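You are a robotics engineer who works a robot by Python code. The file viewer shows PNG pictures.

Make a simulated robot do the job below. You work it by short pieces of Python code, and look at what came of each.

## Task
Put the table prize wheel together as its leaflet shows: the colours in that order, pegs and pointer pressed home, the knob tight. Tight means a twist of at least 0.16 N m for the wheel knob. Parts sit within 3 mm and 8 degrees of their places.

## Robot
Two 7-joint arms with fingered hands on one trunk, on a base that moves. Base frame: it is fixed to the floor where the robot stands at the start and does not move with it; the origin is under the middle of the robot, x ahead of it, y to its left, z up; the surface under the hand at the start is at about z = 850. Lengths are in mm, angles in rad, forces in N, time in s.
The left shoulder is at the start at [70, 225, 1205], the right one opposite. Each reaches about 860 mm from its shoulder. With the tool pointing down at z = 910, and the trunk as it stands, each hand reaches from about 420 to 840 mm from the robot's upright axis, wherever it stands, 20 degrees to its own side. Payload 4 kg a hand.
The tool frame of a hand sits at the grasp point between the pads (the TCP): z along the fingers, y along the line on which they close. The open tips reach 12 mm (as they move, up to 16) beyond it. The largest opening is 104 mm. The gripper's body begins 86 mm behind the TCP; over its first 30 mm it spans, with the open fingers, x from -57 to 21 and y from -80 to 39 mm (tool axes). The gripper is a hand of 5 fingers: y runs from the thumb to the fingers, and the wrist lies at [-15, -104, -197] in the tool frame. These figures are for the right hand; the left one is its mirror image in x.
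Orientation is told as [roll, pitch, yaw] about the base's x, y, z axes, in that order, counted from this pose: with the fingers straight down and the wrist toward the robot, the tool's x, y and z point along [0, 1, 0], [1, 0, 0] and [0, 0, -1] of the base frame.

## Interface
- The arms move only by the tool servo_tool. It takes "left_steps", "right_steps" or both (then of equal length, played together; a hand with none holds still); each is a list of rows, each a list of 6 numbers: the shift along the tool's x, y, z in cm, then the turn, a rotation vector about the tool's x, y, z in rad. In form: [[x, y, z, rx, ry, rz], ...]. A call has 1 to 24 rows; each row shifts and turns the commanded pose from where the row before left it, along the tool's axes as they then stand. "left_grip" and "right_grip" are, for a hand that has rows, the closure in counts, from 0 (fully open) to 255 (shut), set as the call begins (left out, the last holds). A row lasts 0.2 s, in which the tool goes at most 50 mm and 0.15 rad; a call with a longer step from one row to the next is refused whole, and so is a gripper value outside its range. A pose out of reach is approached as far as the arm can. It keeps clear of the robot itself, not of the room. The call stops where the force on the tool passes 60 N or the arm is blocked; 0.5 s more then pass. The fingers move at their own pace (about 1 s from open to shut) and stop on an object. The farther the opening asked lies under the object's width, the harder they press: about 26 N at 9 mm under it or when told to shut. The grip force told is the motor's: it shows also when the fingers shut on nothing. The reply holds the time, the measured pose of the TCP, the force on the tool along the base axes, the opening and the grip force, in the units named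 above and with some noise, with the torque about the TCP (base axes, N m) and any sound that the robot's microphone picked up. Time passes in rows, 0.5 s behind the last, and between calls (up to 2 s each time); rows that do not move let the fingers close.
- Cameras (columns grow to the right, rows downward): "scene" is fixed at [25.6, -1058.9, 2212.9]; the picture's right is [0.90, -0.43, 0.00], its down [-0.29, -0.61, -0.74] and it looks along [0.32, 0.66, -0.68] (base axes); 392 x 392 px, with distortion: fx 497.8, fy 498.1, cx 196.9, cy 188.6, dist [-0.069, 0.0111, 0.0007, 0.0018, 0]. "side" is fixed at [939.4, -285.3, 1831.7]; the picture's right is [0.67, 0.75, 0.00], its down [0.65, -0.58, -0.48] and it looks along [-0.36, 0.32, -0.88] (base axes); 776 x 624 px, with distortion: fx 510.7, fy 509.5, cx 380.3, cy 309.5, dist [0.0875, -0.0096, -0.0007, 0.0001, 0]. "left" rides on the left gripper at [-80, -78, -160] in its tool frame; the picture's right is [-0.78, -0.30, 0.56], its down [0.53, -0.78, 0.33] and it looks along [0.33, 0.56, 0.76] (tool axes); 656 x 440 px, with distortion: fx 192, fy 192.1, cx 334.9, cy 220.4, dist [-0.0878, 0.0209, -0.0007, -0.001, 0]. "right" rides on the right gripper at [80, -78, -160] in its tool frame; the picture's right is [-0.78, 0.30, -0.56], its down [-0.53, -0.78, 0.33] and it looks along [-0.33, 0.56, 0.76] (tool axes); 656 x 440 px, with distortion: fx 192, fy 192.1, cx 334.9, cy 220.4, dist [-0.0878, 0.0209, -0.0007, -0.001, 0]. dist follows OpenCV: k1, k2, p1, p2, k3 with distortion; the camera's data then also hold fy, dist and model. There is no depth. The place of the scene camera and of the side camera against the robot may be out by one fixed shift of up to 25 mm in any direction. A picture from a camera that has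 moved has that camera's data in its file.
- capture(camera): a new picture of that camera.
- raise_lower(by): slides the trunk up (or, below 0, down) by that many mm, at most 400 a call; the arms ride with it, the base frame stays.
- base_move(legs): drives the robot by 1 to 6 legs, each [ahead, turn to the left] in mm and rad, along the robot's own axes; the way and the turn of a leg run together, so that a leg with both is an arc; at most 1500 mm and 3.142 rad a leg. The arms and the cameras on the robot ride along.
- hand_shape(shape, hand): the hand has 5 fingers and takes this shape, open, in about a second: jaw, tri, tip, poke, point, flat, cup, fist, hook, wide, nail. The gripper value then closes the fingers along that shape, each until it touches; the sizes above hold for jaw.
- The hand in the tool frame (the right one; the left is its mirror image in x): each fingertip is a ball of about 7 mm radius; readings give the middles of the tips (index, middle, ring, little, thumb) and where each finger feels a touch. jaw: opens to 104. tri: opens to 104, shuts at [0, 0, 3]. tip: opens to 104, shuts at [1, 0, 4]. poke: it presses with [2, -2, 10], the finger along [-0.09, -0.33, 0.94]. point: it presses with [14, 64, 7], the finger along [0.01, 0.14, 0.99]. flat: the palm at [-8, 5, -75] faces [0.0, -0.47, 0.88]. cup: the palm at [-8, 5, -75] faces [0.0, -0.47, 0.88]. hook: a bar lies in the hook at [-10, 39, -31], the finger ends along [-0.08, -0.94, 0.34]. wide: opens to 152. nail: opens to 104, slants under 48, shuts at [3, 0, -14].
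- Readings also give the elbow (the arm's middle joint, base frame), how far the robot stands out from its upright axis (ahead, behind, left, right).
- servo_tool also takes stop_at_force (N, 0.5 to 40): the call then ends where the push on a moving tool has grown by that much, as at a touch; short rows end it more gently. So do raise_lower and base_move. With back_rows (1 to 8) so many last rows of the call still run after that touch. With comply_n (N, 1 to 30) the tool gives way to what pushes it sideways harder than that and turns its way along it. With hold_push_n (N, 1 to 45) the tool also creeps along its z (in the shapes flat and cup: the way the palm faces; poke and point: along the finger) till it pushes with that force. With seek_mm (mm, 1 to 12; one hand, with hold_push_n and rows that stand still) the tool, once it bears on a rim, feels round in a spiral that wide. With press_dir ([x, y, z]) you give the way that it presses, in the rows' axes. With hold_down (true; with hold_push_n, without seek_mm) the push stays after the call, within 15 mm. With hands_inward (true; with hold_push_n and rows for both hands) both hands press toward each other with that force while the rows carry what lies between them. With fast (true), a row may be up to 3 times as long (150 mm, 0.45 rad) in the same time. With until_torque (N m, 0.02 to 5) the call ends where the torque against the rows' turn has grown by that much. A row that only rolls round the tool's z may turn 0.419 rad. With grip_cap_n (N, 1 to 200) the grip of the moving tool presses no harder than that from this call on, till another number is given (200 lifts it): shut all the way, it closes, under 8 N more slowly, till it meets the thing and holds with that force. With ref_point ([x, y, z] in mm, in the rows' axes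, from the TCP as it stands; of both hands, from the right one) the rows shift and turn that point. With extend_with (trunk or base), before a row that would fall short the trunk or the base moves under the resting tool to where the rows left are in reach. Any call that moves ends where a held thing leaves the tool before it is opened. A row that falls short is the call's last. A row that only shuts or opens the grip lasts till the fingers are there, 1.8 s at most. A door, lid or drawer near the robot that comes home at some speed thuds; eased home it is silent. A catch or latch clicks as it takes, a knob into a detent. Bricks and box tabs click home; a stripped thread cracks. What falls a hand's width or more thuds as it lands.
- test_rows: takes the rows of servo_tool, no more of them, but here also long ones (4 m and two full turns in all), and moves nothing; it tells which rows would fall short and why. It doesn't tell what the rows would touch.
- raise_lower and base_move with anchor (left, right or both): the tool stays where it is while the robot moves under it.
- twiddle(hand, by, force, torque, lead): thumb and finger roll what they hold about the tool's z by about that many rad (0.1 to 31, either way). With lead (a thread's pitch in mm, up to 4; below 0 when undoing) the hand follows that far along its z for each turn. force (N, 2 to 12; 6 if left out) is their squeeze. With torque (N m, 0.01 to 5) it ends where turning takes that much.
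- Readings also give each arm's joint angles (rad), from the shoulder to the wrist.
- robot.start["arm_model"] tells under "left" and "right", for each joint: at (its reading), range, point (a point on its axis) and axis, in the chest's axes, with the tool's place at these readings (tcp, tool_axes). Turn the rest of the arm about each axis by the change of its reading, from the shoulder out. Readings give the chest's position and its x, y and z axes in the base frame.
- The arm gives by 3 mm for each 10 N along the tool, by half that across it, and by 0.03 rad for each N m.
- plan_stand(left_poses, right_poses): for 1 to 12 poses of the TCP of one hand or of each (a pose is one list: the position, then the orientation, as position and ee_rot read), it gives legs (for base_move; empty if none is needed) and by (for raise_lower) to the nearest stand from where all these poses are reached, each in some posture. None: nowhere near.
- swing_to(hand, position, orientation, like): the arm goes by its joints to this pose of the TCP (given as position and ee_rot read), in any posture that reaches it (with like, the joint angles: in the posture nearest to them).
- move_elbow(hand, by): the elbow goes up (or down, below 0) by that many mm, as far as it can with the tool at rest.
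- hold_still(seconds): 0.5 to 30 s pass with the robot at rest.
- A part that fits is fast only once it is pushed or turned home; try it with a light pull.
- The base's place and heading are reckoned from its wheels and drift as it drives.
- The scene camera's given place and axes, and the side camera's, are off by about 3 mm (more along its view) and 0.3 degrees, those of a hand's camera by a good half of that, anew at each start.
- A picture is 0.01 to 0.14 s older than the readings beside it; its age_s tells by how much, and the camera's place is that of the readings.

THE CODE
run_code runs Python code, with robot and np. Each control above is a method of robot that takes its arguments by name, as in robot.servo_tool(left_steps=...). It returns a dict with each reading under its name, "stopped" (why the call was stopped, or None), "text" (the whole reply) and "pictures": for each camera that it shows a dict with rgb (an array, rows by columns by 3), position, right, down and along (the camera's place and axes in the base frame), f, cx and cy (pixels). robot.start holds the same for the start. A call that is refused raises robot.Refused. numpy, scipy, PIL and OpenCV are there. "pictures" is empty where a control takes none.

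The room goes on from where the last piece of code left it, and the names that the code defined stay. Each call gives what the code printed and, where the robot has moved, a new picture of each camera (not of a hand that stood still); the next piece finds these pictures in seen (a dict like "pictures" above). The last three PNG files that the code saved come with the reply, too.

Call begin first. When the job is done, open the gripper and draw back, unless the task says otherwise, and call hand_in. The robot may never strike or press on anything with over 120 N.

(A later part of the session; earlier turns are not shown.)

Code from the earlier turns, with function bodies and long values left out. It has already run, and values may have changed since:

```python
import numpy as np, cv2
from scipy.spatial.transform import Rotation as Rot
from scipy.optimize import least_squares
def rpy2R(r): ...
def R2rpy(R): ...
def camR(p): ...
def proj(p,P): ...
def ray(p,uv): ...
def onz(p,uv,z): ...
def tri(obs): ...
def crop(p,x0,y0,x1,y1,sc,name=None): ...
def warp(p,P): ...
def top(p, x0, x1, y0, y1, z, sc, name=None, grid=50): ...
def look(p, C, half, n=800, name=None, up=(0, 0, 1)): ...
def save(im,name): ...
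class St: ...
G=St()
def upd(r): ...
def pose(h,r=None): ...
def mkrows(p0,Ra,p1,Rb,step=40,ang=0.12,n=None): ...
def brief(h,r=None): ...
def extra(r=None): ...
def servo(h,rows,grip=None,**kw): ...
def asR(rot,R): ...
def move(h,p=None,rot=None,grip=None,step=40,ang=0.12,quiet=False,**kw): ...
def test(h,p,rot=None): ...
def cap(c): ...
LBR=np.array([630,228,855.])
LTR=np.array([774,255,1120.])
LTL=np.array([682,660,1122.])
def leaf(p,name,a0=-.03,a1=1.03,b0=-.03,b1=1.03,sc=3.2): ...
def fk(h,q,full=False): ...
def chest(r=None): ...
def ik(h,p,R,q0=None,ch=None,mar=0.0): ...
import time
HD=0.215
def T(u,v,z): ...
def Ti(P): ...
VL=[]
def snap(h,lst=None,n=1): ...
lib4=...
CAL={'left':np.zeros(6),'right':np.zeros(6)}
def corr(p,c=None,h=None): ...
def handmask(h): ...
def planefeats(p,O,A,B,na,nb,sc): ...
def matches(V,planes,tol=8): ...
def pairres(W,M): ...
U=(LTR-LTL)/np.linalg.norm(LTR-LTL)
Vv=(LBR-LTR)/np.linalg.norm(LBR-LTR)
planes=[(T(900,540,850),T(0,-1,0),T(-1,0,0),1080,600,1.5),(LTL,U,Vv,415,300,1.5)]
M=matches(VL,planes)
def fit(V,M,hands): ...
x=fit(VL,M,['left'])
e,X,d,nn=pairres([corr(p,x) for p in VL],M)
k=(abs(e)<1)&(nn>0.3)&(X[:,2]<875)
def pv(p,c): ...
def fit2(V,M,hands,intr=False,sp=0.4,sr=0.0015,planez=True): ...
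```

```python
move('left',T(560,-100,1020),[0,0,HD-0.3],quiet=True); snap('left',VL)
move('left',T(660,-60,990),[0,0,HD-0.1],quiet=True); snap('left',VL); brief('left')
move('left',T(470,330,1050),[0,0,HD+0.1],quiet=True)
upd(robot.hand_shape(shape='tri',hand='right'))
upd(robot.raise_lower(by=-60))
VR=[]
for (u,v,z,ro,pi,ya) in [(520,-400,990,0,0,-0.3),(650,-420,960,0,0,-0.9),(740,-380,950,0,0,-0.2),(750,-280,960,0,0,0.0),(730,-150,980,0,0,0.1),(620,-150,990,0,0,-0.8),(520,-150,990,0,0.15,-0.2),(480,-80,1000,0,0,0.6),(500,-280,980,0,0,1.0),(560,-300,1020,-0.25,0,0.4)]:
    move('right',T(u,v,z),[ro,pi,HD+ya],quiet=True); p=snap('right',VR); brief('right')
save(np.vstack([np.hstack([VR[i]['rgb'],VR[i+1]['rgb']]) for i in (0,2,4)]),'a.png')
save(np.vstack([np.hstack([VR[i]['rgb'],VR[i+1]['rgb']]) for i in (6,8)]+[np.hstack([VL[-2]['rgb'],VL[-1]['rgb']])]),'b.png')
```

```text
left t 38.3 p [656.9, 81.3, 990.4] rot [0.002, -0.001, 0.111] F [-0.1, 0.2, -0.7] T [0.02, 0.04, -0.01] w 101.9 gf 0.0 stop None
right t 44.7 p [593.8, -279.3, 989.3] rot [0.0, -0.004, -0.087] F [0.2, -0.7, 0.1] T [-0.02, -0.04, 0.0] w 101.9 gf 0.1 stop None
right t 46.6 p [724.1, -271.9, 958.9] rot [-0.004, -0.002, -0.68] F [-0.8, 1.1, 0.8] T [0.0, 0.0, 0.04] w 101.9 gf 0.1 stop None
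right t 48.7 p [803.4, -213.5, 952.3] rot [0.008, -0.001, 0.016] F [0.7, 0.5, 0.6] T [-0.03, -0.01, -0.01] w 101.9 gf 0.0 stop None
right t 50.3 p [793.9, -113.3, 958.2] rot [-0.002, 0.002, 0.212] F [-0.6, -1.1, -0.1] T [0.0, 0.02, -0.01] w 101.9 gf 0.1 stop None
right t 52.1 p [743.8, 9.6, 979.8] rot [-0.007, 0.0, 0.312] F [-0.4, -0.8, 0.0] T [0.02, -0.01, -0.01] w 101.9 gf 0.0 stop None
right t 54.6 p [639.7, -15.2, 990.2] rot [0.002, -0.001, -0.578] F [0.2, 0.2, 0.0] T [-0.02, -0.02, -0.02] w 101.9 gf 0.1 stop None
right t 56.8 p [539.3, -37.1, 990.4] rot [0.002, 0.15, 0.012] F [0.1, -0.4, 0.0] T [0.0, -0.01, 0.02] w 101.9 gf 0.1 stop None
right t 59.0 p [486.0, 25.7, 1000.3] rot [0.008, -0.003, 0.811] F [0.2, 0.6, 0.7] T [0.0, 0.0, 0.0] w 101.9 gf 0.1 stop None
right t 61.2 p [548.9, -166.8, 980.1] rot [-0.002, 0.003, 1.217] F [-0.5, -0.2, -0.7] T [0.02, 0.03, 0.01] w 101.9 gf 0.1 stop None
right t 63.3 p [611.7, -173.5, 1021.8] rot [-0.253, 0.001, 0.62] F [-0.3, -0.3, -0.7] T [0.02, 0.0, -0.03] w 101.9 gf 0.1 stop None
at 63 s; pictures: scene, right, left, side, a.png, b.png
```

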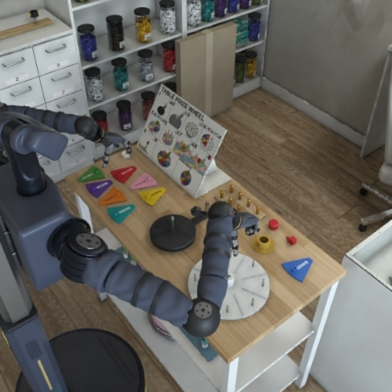

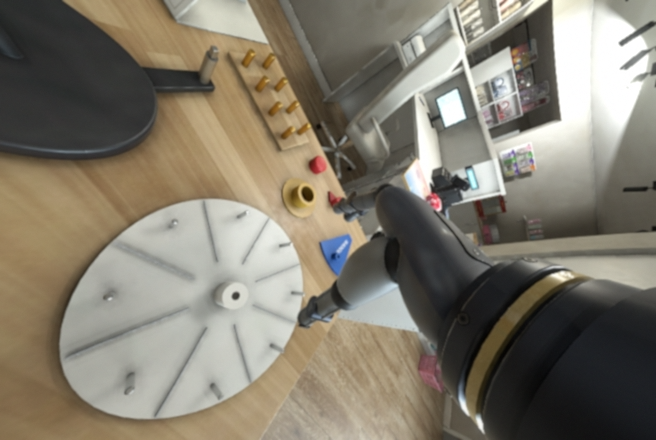

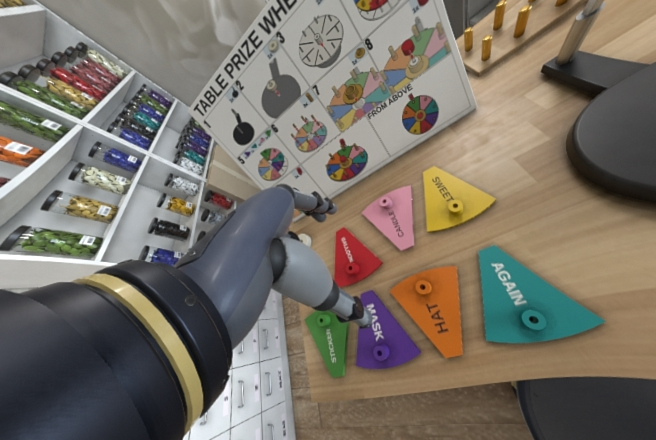

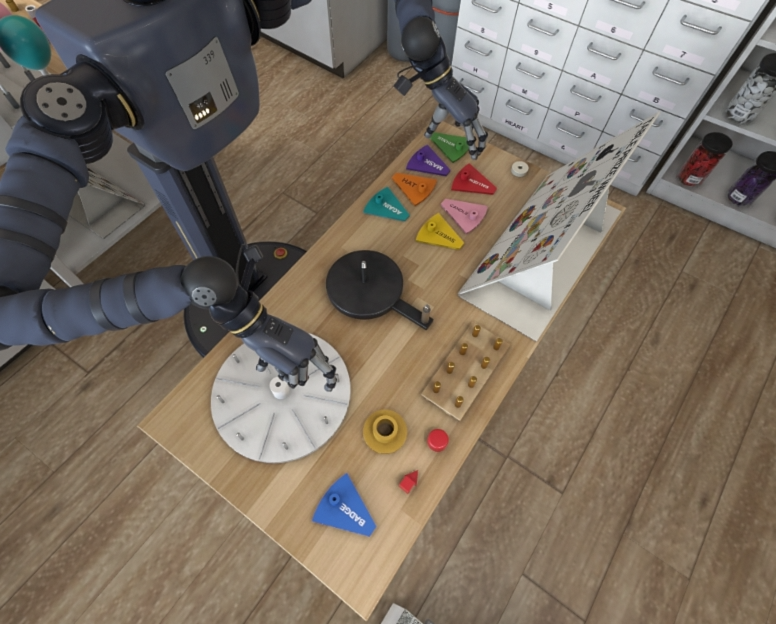

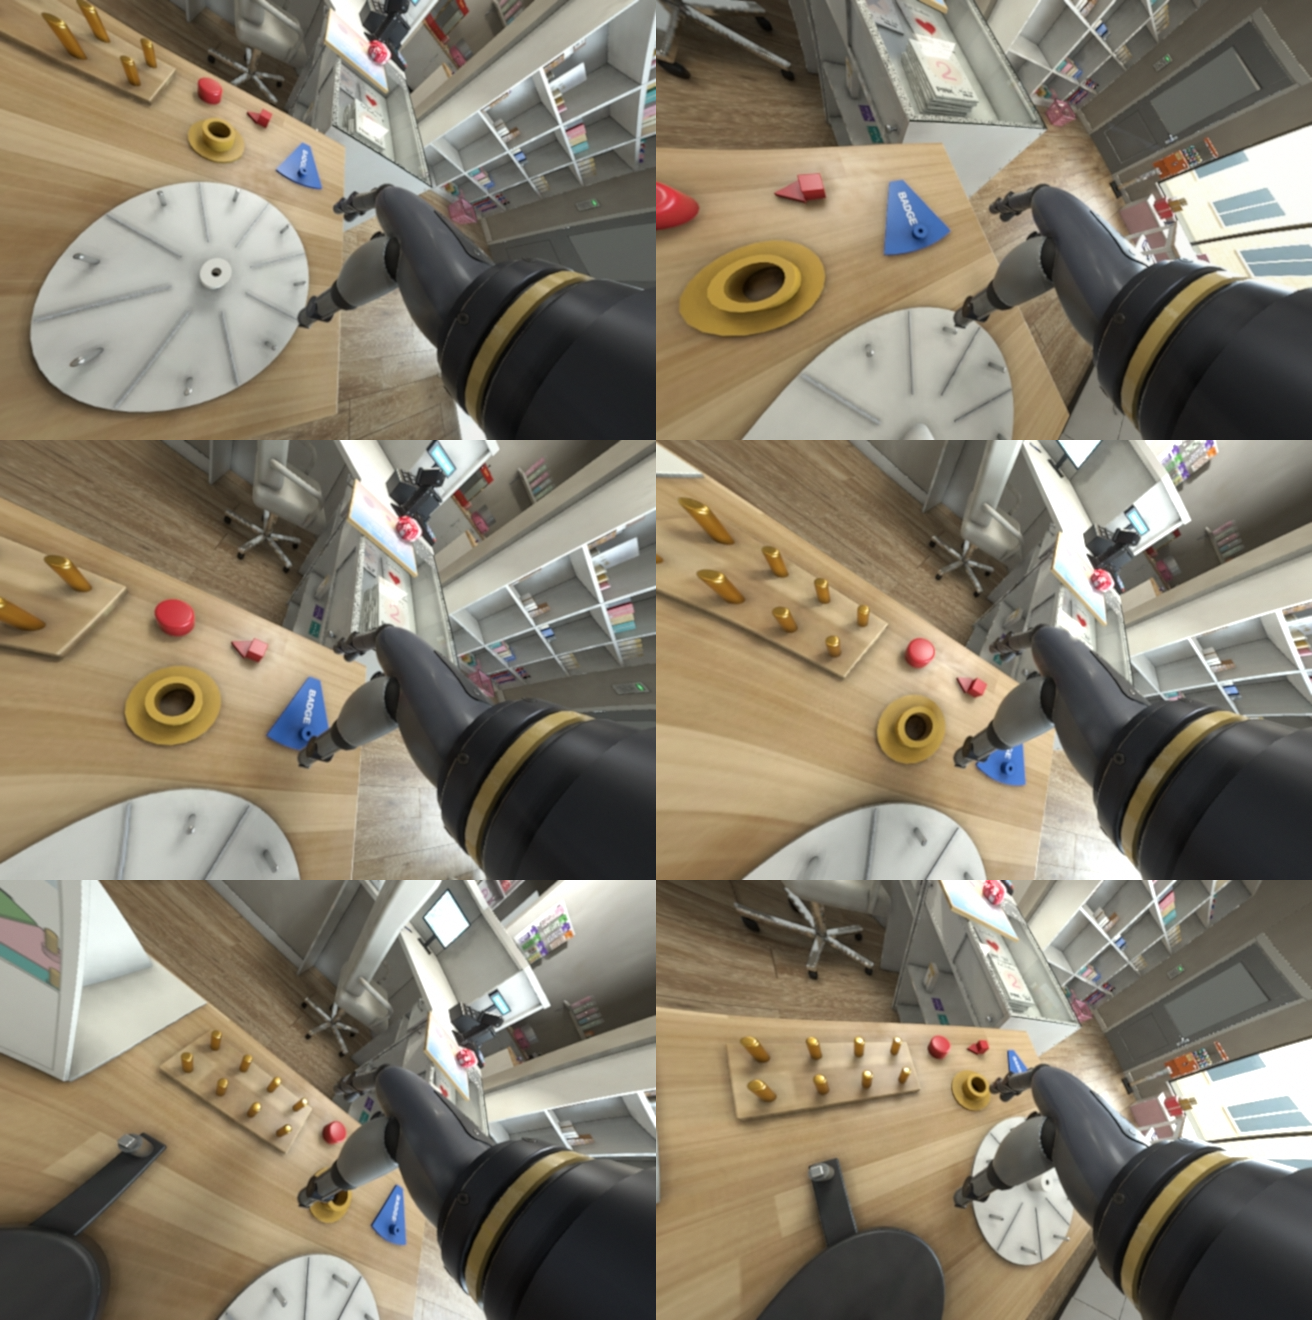

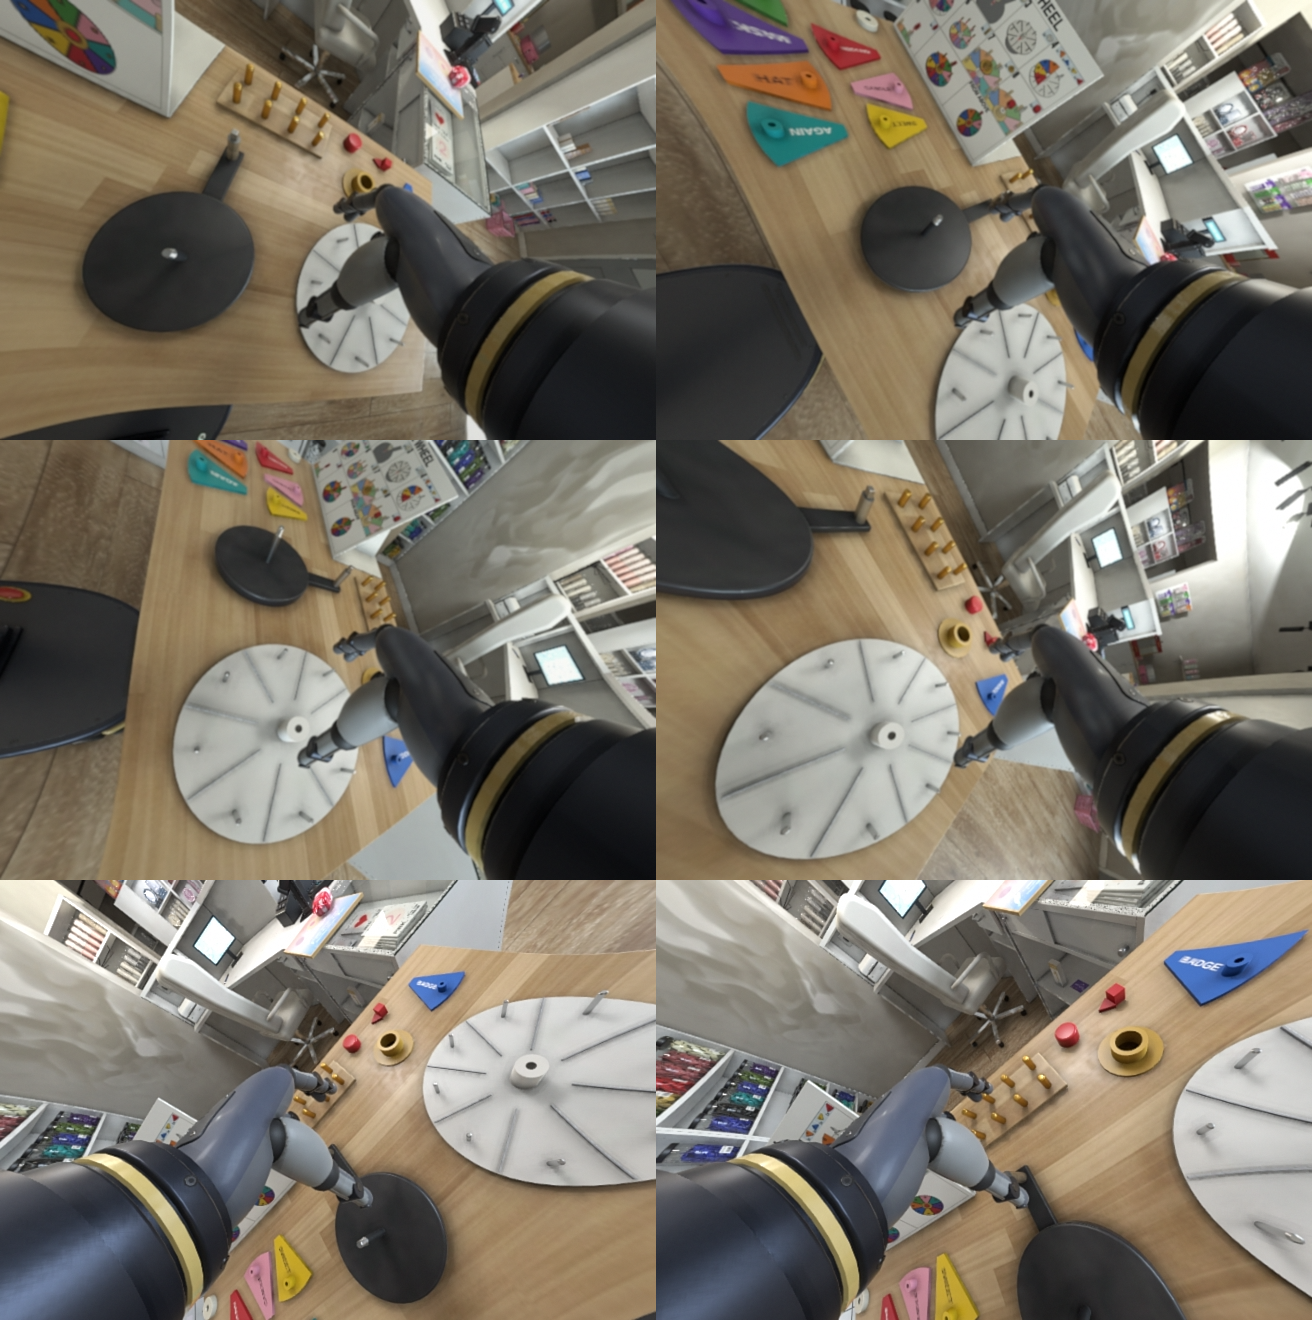

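```python
for p in VL+VR:
    p['cx']=334.4;p['cy']=219.9
VA=VL+VR
t=time.time()
planes=[(T(900,540,848),T(0,-1,0),T(-1,0,0),1080,600,1.5),(LTL,U,Vv,415,300,1.2)]
MA=matches(VA,planes,tol=10); print(len(MA),time.time()-t)
# cap per pair
keep=[]
rng=np.random.default_rng(1)
key=MA[:,0]*100+MA[:,1]
for k in np.unique(key):
    idx=np.where(key==k)[0]; keep+=list(rng.permutation(idx)[:35])
MB=MA[keep]; print(len(MB))
cnt=np.zeros(len(VA),int)
for m in MB: cnt[int(m[0])]+=1;cnt[int(m[1])]+=1
print(cnt)
xa,WA=fit2(VA,MB,['left','right'],sp=0.3,sr=0.001); print(time.time()-t)
```

```text
12448 69.88178563117981
3887
[338 236 269 379 473 395 425 502 551 545 388 424 504 188 139 112 150 289 286 406 395  91 289]
med 0.11812305712562787
[-0.3046, -0.2647, 2.6336, 0.0036, -0.0007, 0.0004, 0.0, 0.0, 0.0, -0.0277, 1.3696, 2.8804, -0.0001, 0.0015, -0.0006, 0.0, -0.0, -0.0]
sd [0.5356, 0.3513, 0.6972, 0.0007, 0.0007, 0.0006, 0.001, 0.001, 0.001, 0.5812, 0.4642, 0.7188, 0.0009, 0.0011, 0.0008, 0.001, 0.001, 0.001]
per view rms [0.1837, 0.1934, 0.259, 0.0007, 0.0007, 0.0005]
[ 31  72 334 362 124  34  21  36 135 195  47  16  14   8   7   7   0]
245.5099425315857
at 63 s; pictures: none, as the robot has not moved
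```

```python
CAL['left']=xa[:6].copy(); CAL['right']=xa[9:15].copy()
def snap(h,lst=None,wait=0.5):
    if wait: upd(robot.hold_still(seconds=wait))
    p=dict(cap(h)); p['tp'],p['tR']=pose(h); p['hand']=h; p['cx']=334.4;p['cy']=219.9
    p=corr(p)
    if lst is not None: lst.append(p)
    return p
HM={h:cv2.dilate(handmask(h),np.ones((3,3),np.uint8)) for h in ('left','right')}
def vis(p,X,maxd=420,mask=True):
    d=np.array(X)-p['position']; n=np.linalg.norm(d)
    if n>maxd or d@p['along']/n<0.45: return False
    u,v=proj(p,X)
    if not(8<u<648 and 8<v<432): return False
    return not(mask and HM[p['hand']][int(v),int(u)])
def patch(p,C,half,sc):
    t=(np.arange(int(2*half*sc))+.5)/sc-half
    P=np.array(C,float)+t[:,None,None]*T(-1,0,0)+t[None,:,None]*T(0,-1,0)
    return warp(p,P),P
def blob(p,C,half=7,dark=True,sc=6):
    im,P=patch(p,C,half,sc); g=im.astype(float).max(2) if dark else -im.astype(float).mean(2)
    g=cv2.GaussianBlur(g,(0,0),1.5); n=g.shape[0]
    yy,xx=np.mgrid[:n,:n]; rr=np.hypot(yy-n/2+.5,xx-n/2+.5)/sc
    gm=np.where(rr<half*0.75,g,1e3); i=np.unravel_index(gm.argmin(),g.shape)
    r2=np.hypot(yy-i[0],xx-i[1])/sc
    th=(g[i]+np.percentile(g[r2<half],75))/2
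    nl,lab=cv2.connectedComponents((g<th).astype(np.uint8)); m=lab==lab[i]
    return P[m].mean(0),2*np.sqrt(m.sum()/np.pi)/sc
def hole(V,C,half=8,dark=True,it=3,pr=True,name=''):
    C=np.array(C,float); V=[p for p in V if vis(p,C)]
    for k in range(it):
        b=[blob(p,C,half,dark) for p in V]; obs=[(p,proj(p,x[0])) for p,x in zip(V,b)]
        C,res=tri(obs)
        if max(res)>1.5 and len(obs)>3:
            kk=np.argsort(res)[:max(3,int((np.array(res)<1.5).sum()))]; C,_=tri([obs[i] for i in kk])
    if pr: print(name,'uvz',Ti(C),'res',res,'d',np.median([x[1] for x in b]).round(1))
    return C
def sheet(V,C,half,name,n=260,cols=5,mode='look',draw=None,maxd=420,mask=True):
    ims=[]
    for k,p in enumerate(V):
        if not vis(p,C,maxd,mask): continue
        if mode=='look':
            im=look(p,C,half,n); a=np.array(C)-p['position']; L=np.linalg.norm(a); a/=L; r=np.cross(a,[0,0,1]); r/=np.linalg.norm(r); d=np.cross(a,r)
            f=lambda X:(np.stack([(X-p['position'])@r,(X-p['position'])@d],-1)/((X-p['position'])@a)[...,None]*L/half+1)*n/2-.5
        else:
            im,_=patch(p,C,half,n/2/half)
            def f(X):
                Y=p['position']+(X-p['position'])*((C[2]-p['position'][2])/(X[...,2]-p['position'][2]))[...,None]-C
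                return (np.stack([Y@T(0,-1,0),Y@T(-1,0,0)],-1)/half+1)*n/2-.5
        im=np.ascontiguousarray(cv2.resize(im,(n,n)))
        for L_ in (draw or []):
            cv2.polylines(im,[(f(np.array(L_,float))*16).astype(np.int32)],False,(0,255,0),1,cv2.LINE_AA,4)
        cv2.putText(im,str(k)+p['hand'][0],(3,14),0,.5,(255,0,255),1); ims.append(im)
    cols=min(cols,len(ims))
    while len(ims)%cols: ims.append(np.zeros((n,n,3),np.uint8))
    o=np.vstack([np.hstack(ims[i:i+cols]) for i in range(0,len(ims),cols)])
    if name: save(o,name)
    return o
def circ(C,r,dz=0):
    a=np.linspace(0,2*np.pi,49); return np.array(C,float)+np.c_[r*np.cos(a),r*np.sin(a),a*0+dz]
H={}
for nm,u,v in [('teal',361,209),('orange',429,298),('purple',363,387),('green',428,483),('yellow',514,208),('pink',580,296),('red',494,397),('blue',709,-407),('spacer',599,494),('hub',501,-309)]:
    try: H[nm]=hole(WA,T(u,v,{'spacer':860,'hub':888}.get(nm,867)),half=9,name=nm)
    except Exception as e: print(nm,e)
sheet(WA,H['spacer'],35,'a.png'); sheet(WA,H['hub'],40,'b.png'); sheet(WA,T(485,-16,900),50,'c.png')
```

```text
teal uvz [365.3  205.7  859.21] res [1.7, 1.6, 1.7, 1.8, 2.7, 2.8, 1.0, 3.6] d 9.9
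orange uvz [426.05 294.87 857.55] res [2.4, 5.6, 4.3, 1.8, 1.1, 3.6] d 9.9
purple uvz [368.71 374.33 866.86] res [5.3, 3.0, 1.0, 3.7, 3.7, 3.4, 0.6] d 6.0
green uvz [431.55 468.93 858.81] res [2.7, 3.6, 5.3, 3.8] d 6.9
yellow uvz [515.9  202.03 867.04] res [0.4, 0.1, 0.1, 0.2, 0.1, 0.2, 0.1, 0.3] d 5.9
pink uvz [577.47 288.97 866.6 ] res [0.1, 0.2, 0.2, 0.2, 0.1, 0.2, 0.1] d 6.1
red uvz [489.16 390.25 846.79] res [0.7, 2.3, 2.0, 1.5] d 9.9
blue uvz [ 711.14 -403.86  867.31] res [0.5, 0.4, 0.2, 0.2] d 5.9
spacer uvz [591.52 485.93 858.64] res [0.2, 0.2, 0.2, 0.2] d 9.5
hub uvz [ 500.19 -309.43  892.84] res [0.4, 0.2, 0.4, 0.1, 0.3, 0.1, 0.4] d 9.1
at 63 s; pictures: a.png, b.png, c.png
```

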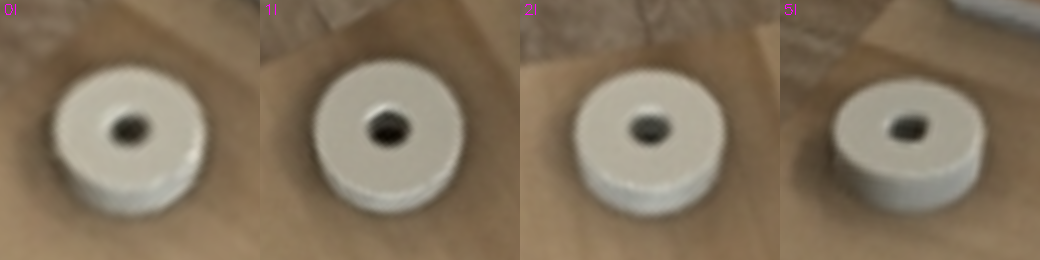

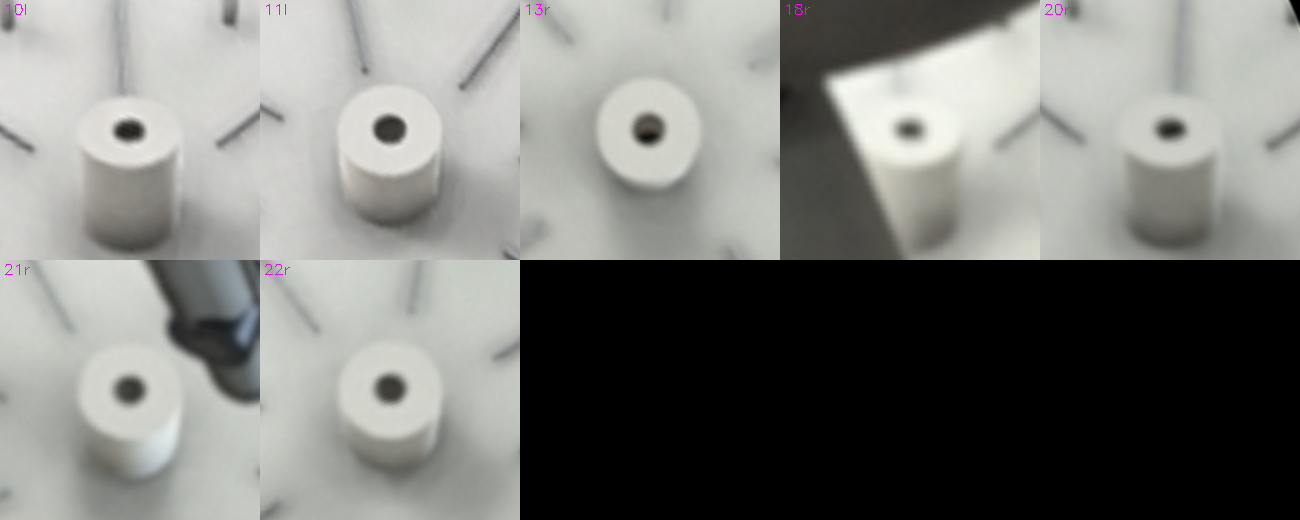

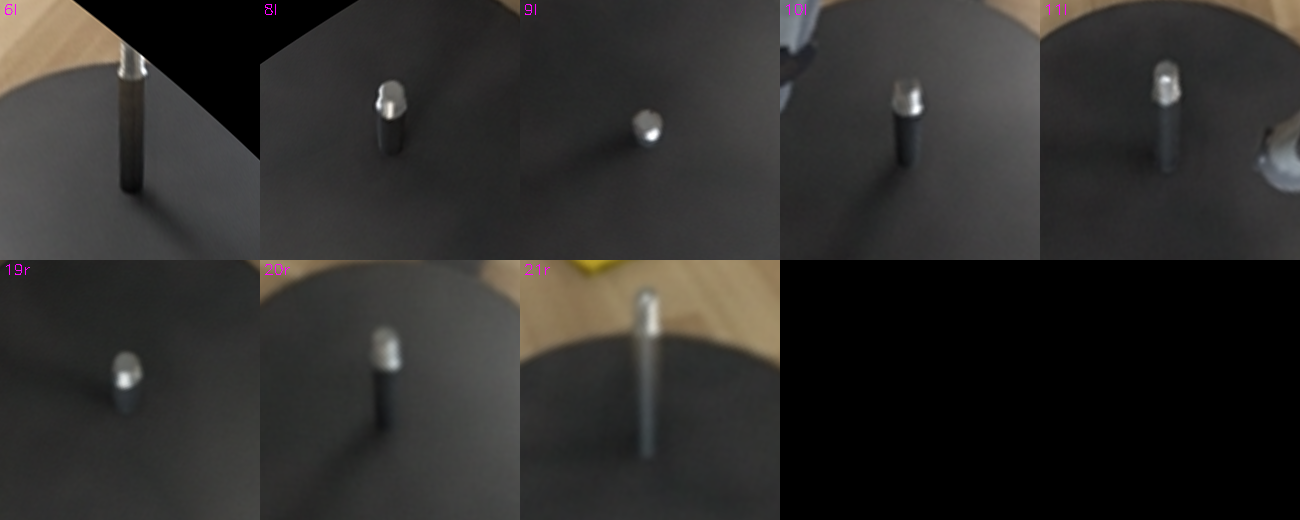

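```python
p=WA[5]
for nm,uv in [('teal',(441,168)),('orange',(388,234)),('purple',(438,313)),('green',(375,381))]:
    H[nm]=hole(WA,onz(p,uv,867),half=7,name=nm)
H['red']=hole(WA,onz(WA[1],(476,353),867),half=7,name='red')
AX=T(485.5,-16,0)
def cyl(C,r,z0,z1): 
    C=np.array([C[0],C[1],0.]); return [circ(C,r,z0),circ(C,r,z1)]
sheet(WA,AX+[0,0,905],50,'a.png',n=330,cols=4,draw=cyl(AX,4.5,868,935)+[circ(AX,3,940)])
sheet(WA,AX+[0,0,860],110,'b.png',n=330,cols=4,draw=cyl(AX,85,847.5,868))
D=H['hub']*[1,1,0]
sheet(WA,D+[0,0,860],150,'c.png',n=460,cols=3,draw=cyl(D,16,857,893)+cyl(D,135,847.5,857))
```

```text
teal uvz [367.37 197.35 867.59] res [0.2, 0.4, 0.2, 0.2, 0.2, 0.1, 0.2, 0.5] d 6.3
orange uvz [431.9  287.43 866.64] res [0.3, 0.2, 0.2, 0.3, 0.3, 0.1] d 6.3
purple uvz [368.76 373.15 866.87] res [0.4, 0.1, 0.1, 0.2, 0.4, 0.0, 0.3] d 6.1
green uvz [430.26 460.23 866.96] res [0.2, 0.1, 0.3, 0.1, 0.1, 0.1] d 6.3
red uvz [494.59 383.1  866.51] res [0.2, 0.1, 0.0, 0.1, 0.1, 0.1] d 6.2
at 63 s; pictures: a.png, b.png, c.png
```

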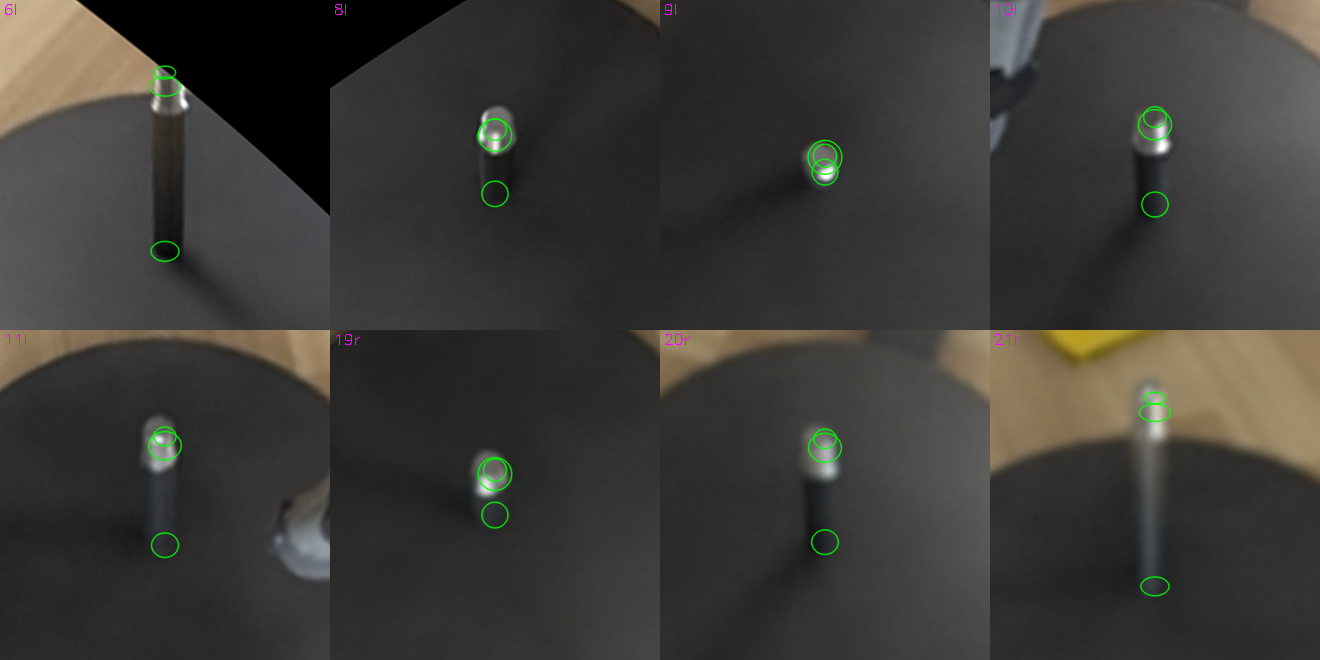

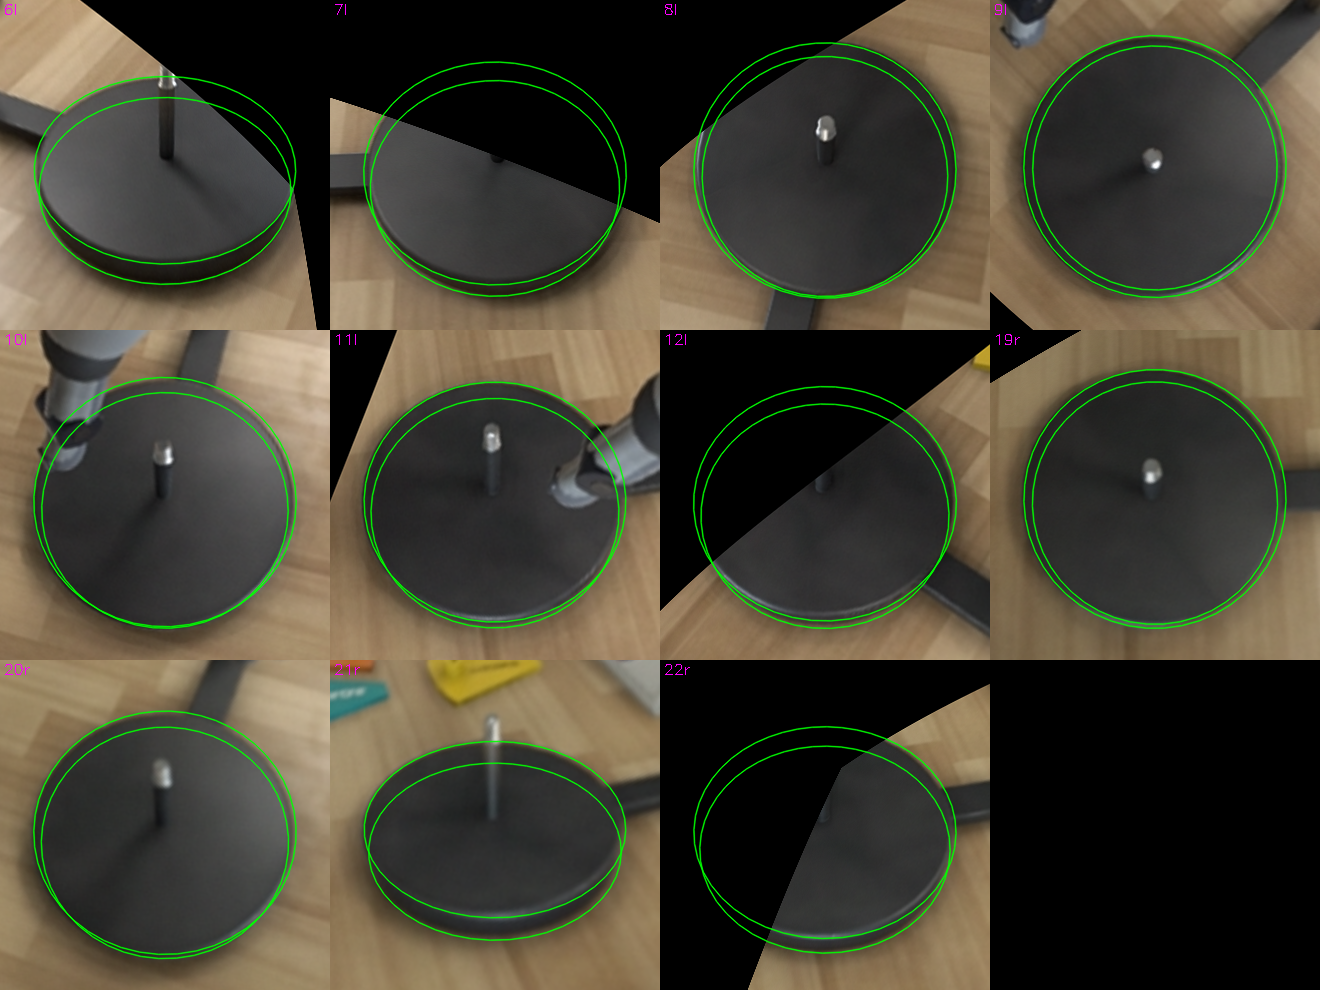

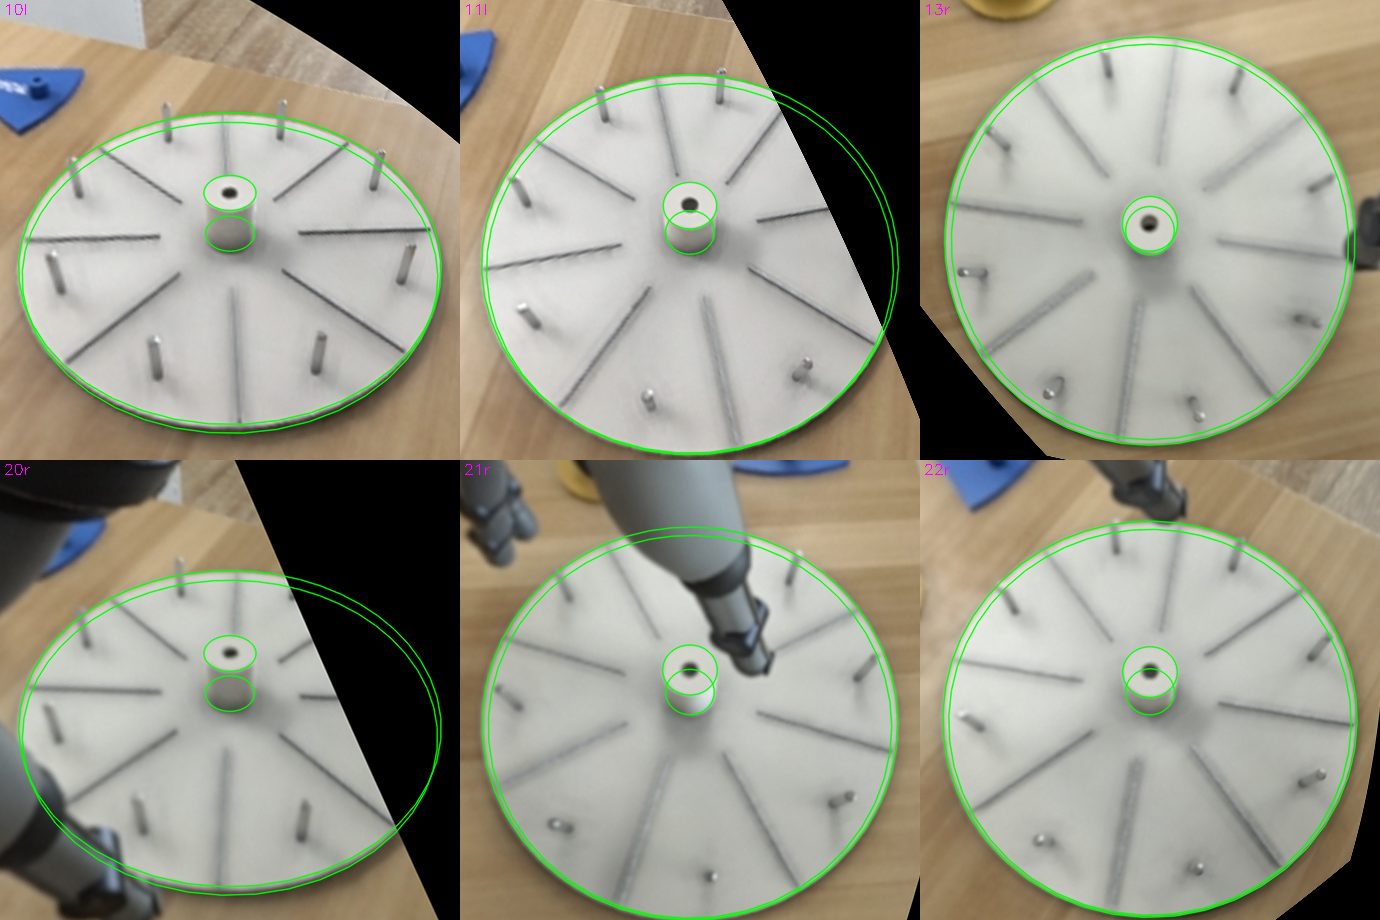

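```python
def pick(p,C,half,n,xy):
    C=np.array(C,float); a=C-p['position']; a/=np.linalg.norm(a); r=np.cross(a,[0,0,1]); r/=np.linalg.norm(r); d=np.cross(a,r)
    t=((np.array(xy,float)+.5)/n*2-1)*half
    return (p,proj(p,C+t[0]*r+t[1]*d))
C=AX+[0,0,905]
X,res=tri([pick(WA[k],C,50,330,xy) for k,xy in [(8,(168,120)),(9,(161,157)),(10,(162,122)),(11,(158,98)),(19,(157,134)),(20,(159,107)),(21,(160,58))]]); print(Ti(X),res)
AX=X*[1,1,0]
o1=sheet(WA,AX+[0,0,925],25,None,n=260,cols=5,draw=cyl(AX,4.8,868,930)+[circ(AX,4,X[2])])
o2=sheet(WA,T(639,-14,895),35,None,n=260,cols=5)
save(np.vstack([o1,o2]),'a.png')
o1=sheet(WA,T(799,-300,860),35,None,n=260,cols=5);o2=sheet(WA,T(799,-208,860),35,None,n=260,cols=5)
save(np.vstack([o1,o2]),'b.png')
sheet(WA,T(775,-92,870),55,'c.png',n=330,cols=4)
```

```text
[483.79 -15.46 942.99] [0.1, 0.7, 1.3, 0.4, 0.4, 0.4, 0.6]
Traceback (most recent call last):
  File "code15", line 13, in <module>
    save(np.vstack([o1,o2]),'b.png')
         ~~~~~~~~~^^^^^^^^^
ValueError: all the input array dimensions except for the concatenation axis must match exactly, but along dimension 1, the array at index 0 has size 1040 and the array at index 1 has size 1300
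at 63 s; pictures: a.png
```

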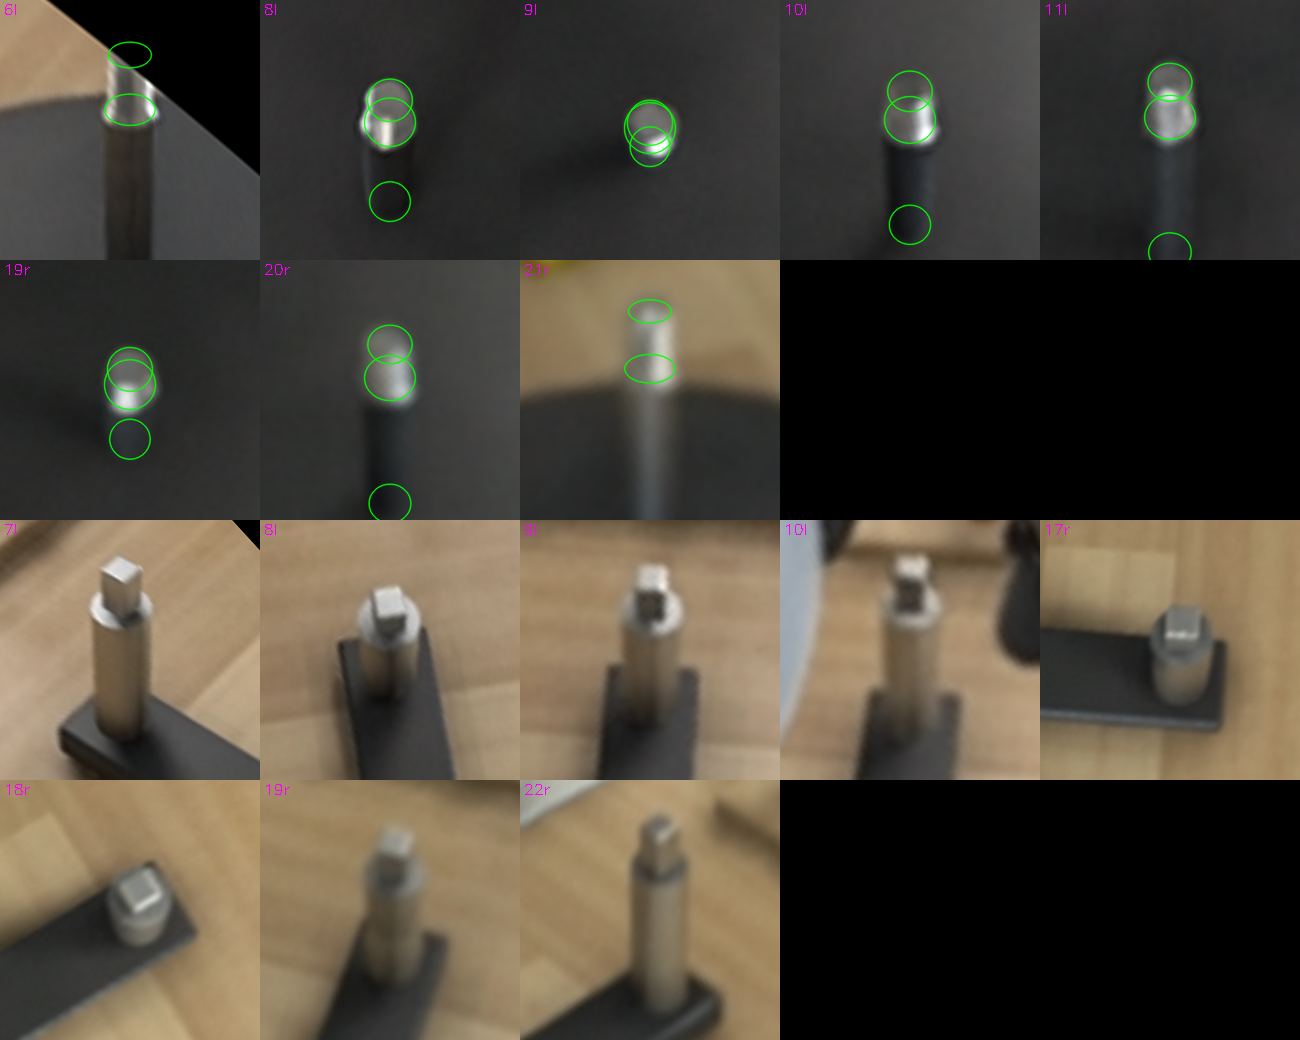

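```python
AXtop=X.copy()
C=T(639,-14,895)
X,res=tri([pick(WA[k],C,35,260,xy) for k,xy in [(7,(121,51)),(8,(127,80)),(9,(132,58)),(10,(131,48)),(17,(143,99)),(18,(141,109)),(19,(136,59)),(22,(139,45))]]); print('post',Ti(X),res); POST=X.copy()
def stack(ims):
    w=max(i.shape[1] for i in ims); return np.vstack([np.pad(i,((0,0),(0,w-i.shape[1]),(0,0))) for i in ims])
o1=sheet(WA,T(799,-300,860),35,None,n=260,cols=5);o2=sheet(WA,T(799,-208,860),35,None,n=260,cols=5)
save(stack([o1,o2]),'b.png')
sheet(WA,T(775,-92,870),55,'c.png',n=330,cols=4)
leaf(WA[1],'a.png',0,0.65,0.6,1.0,5)
```

```text
post [642.29 -14.15 922.52] [0.3, 0.5, 0.2, 0.5, 0.5, 0.2, 0.7, 0.2]
at 63 s; pictures: b.png, c.png, a.png
```

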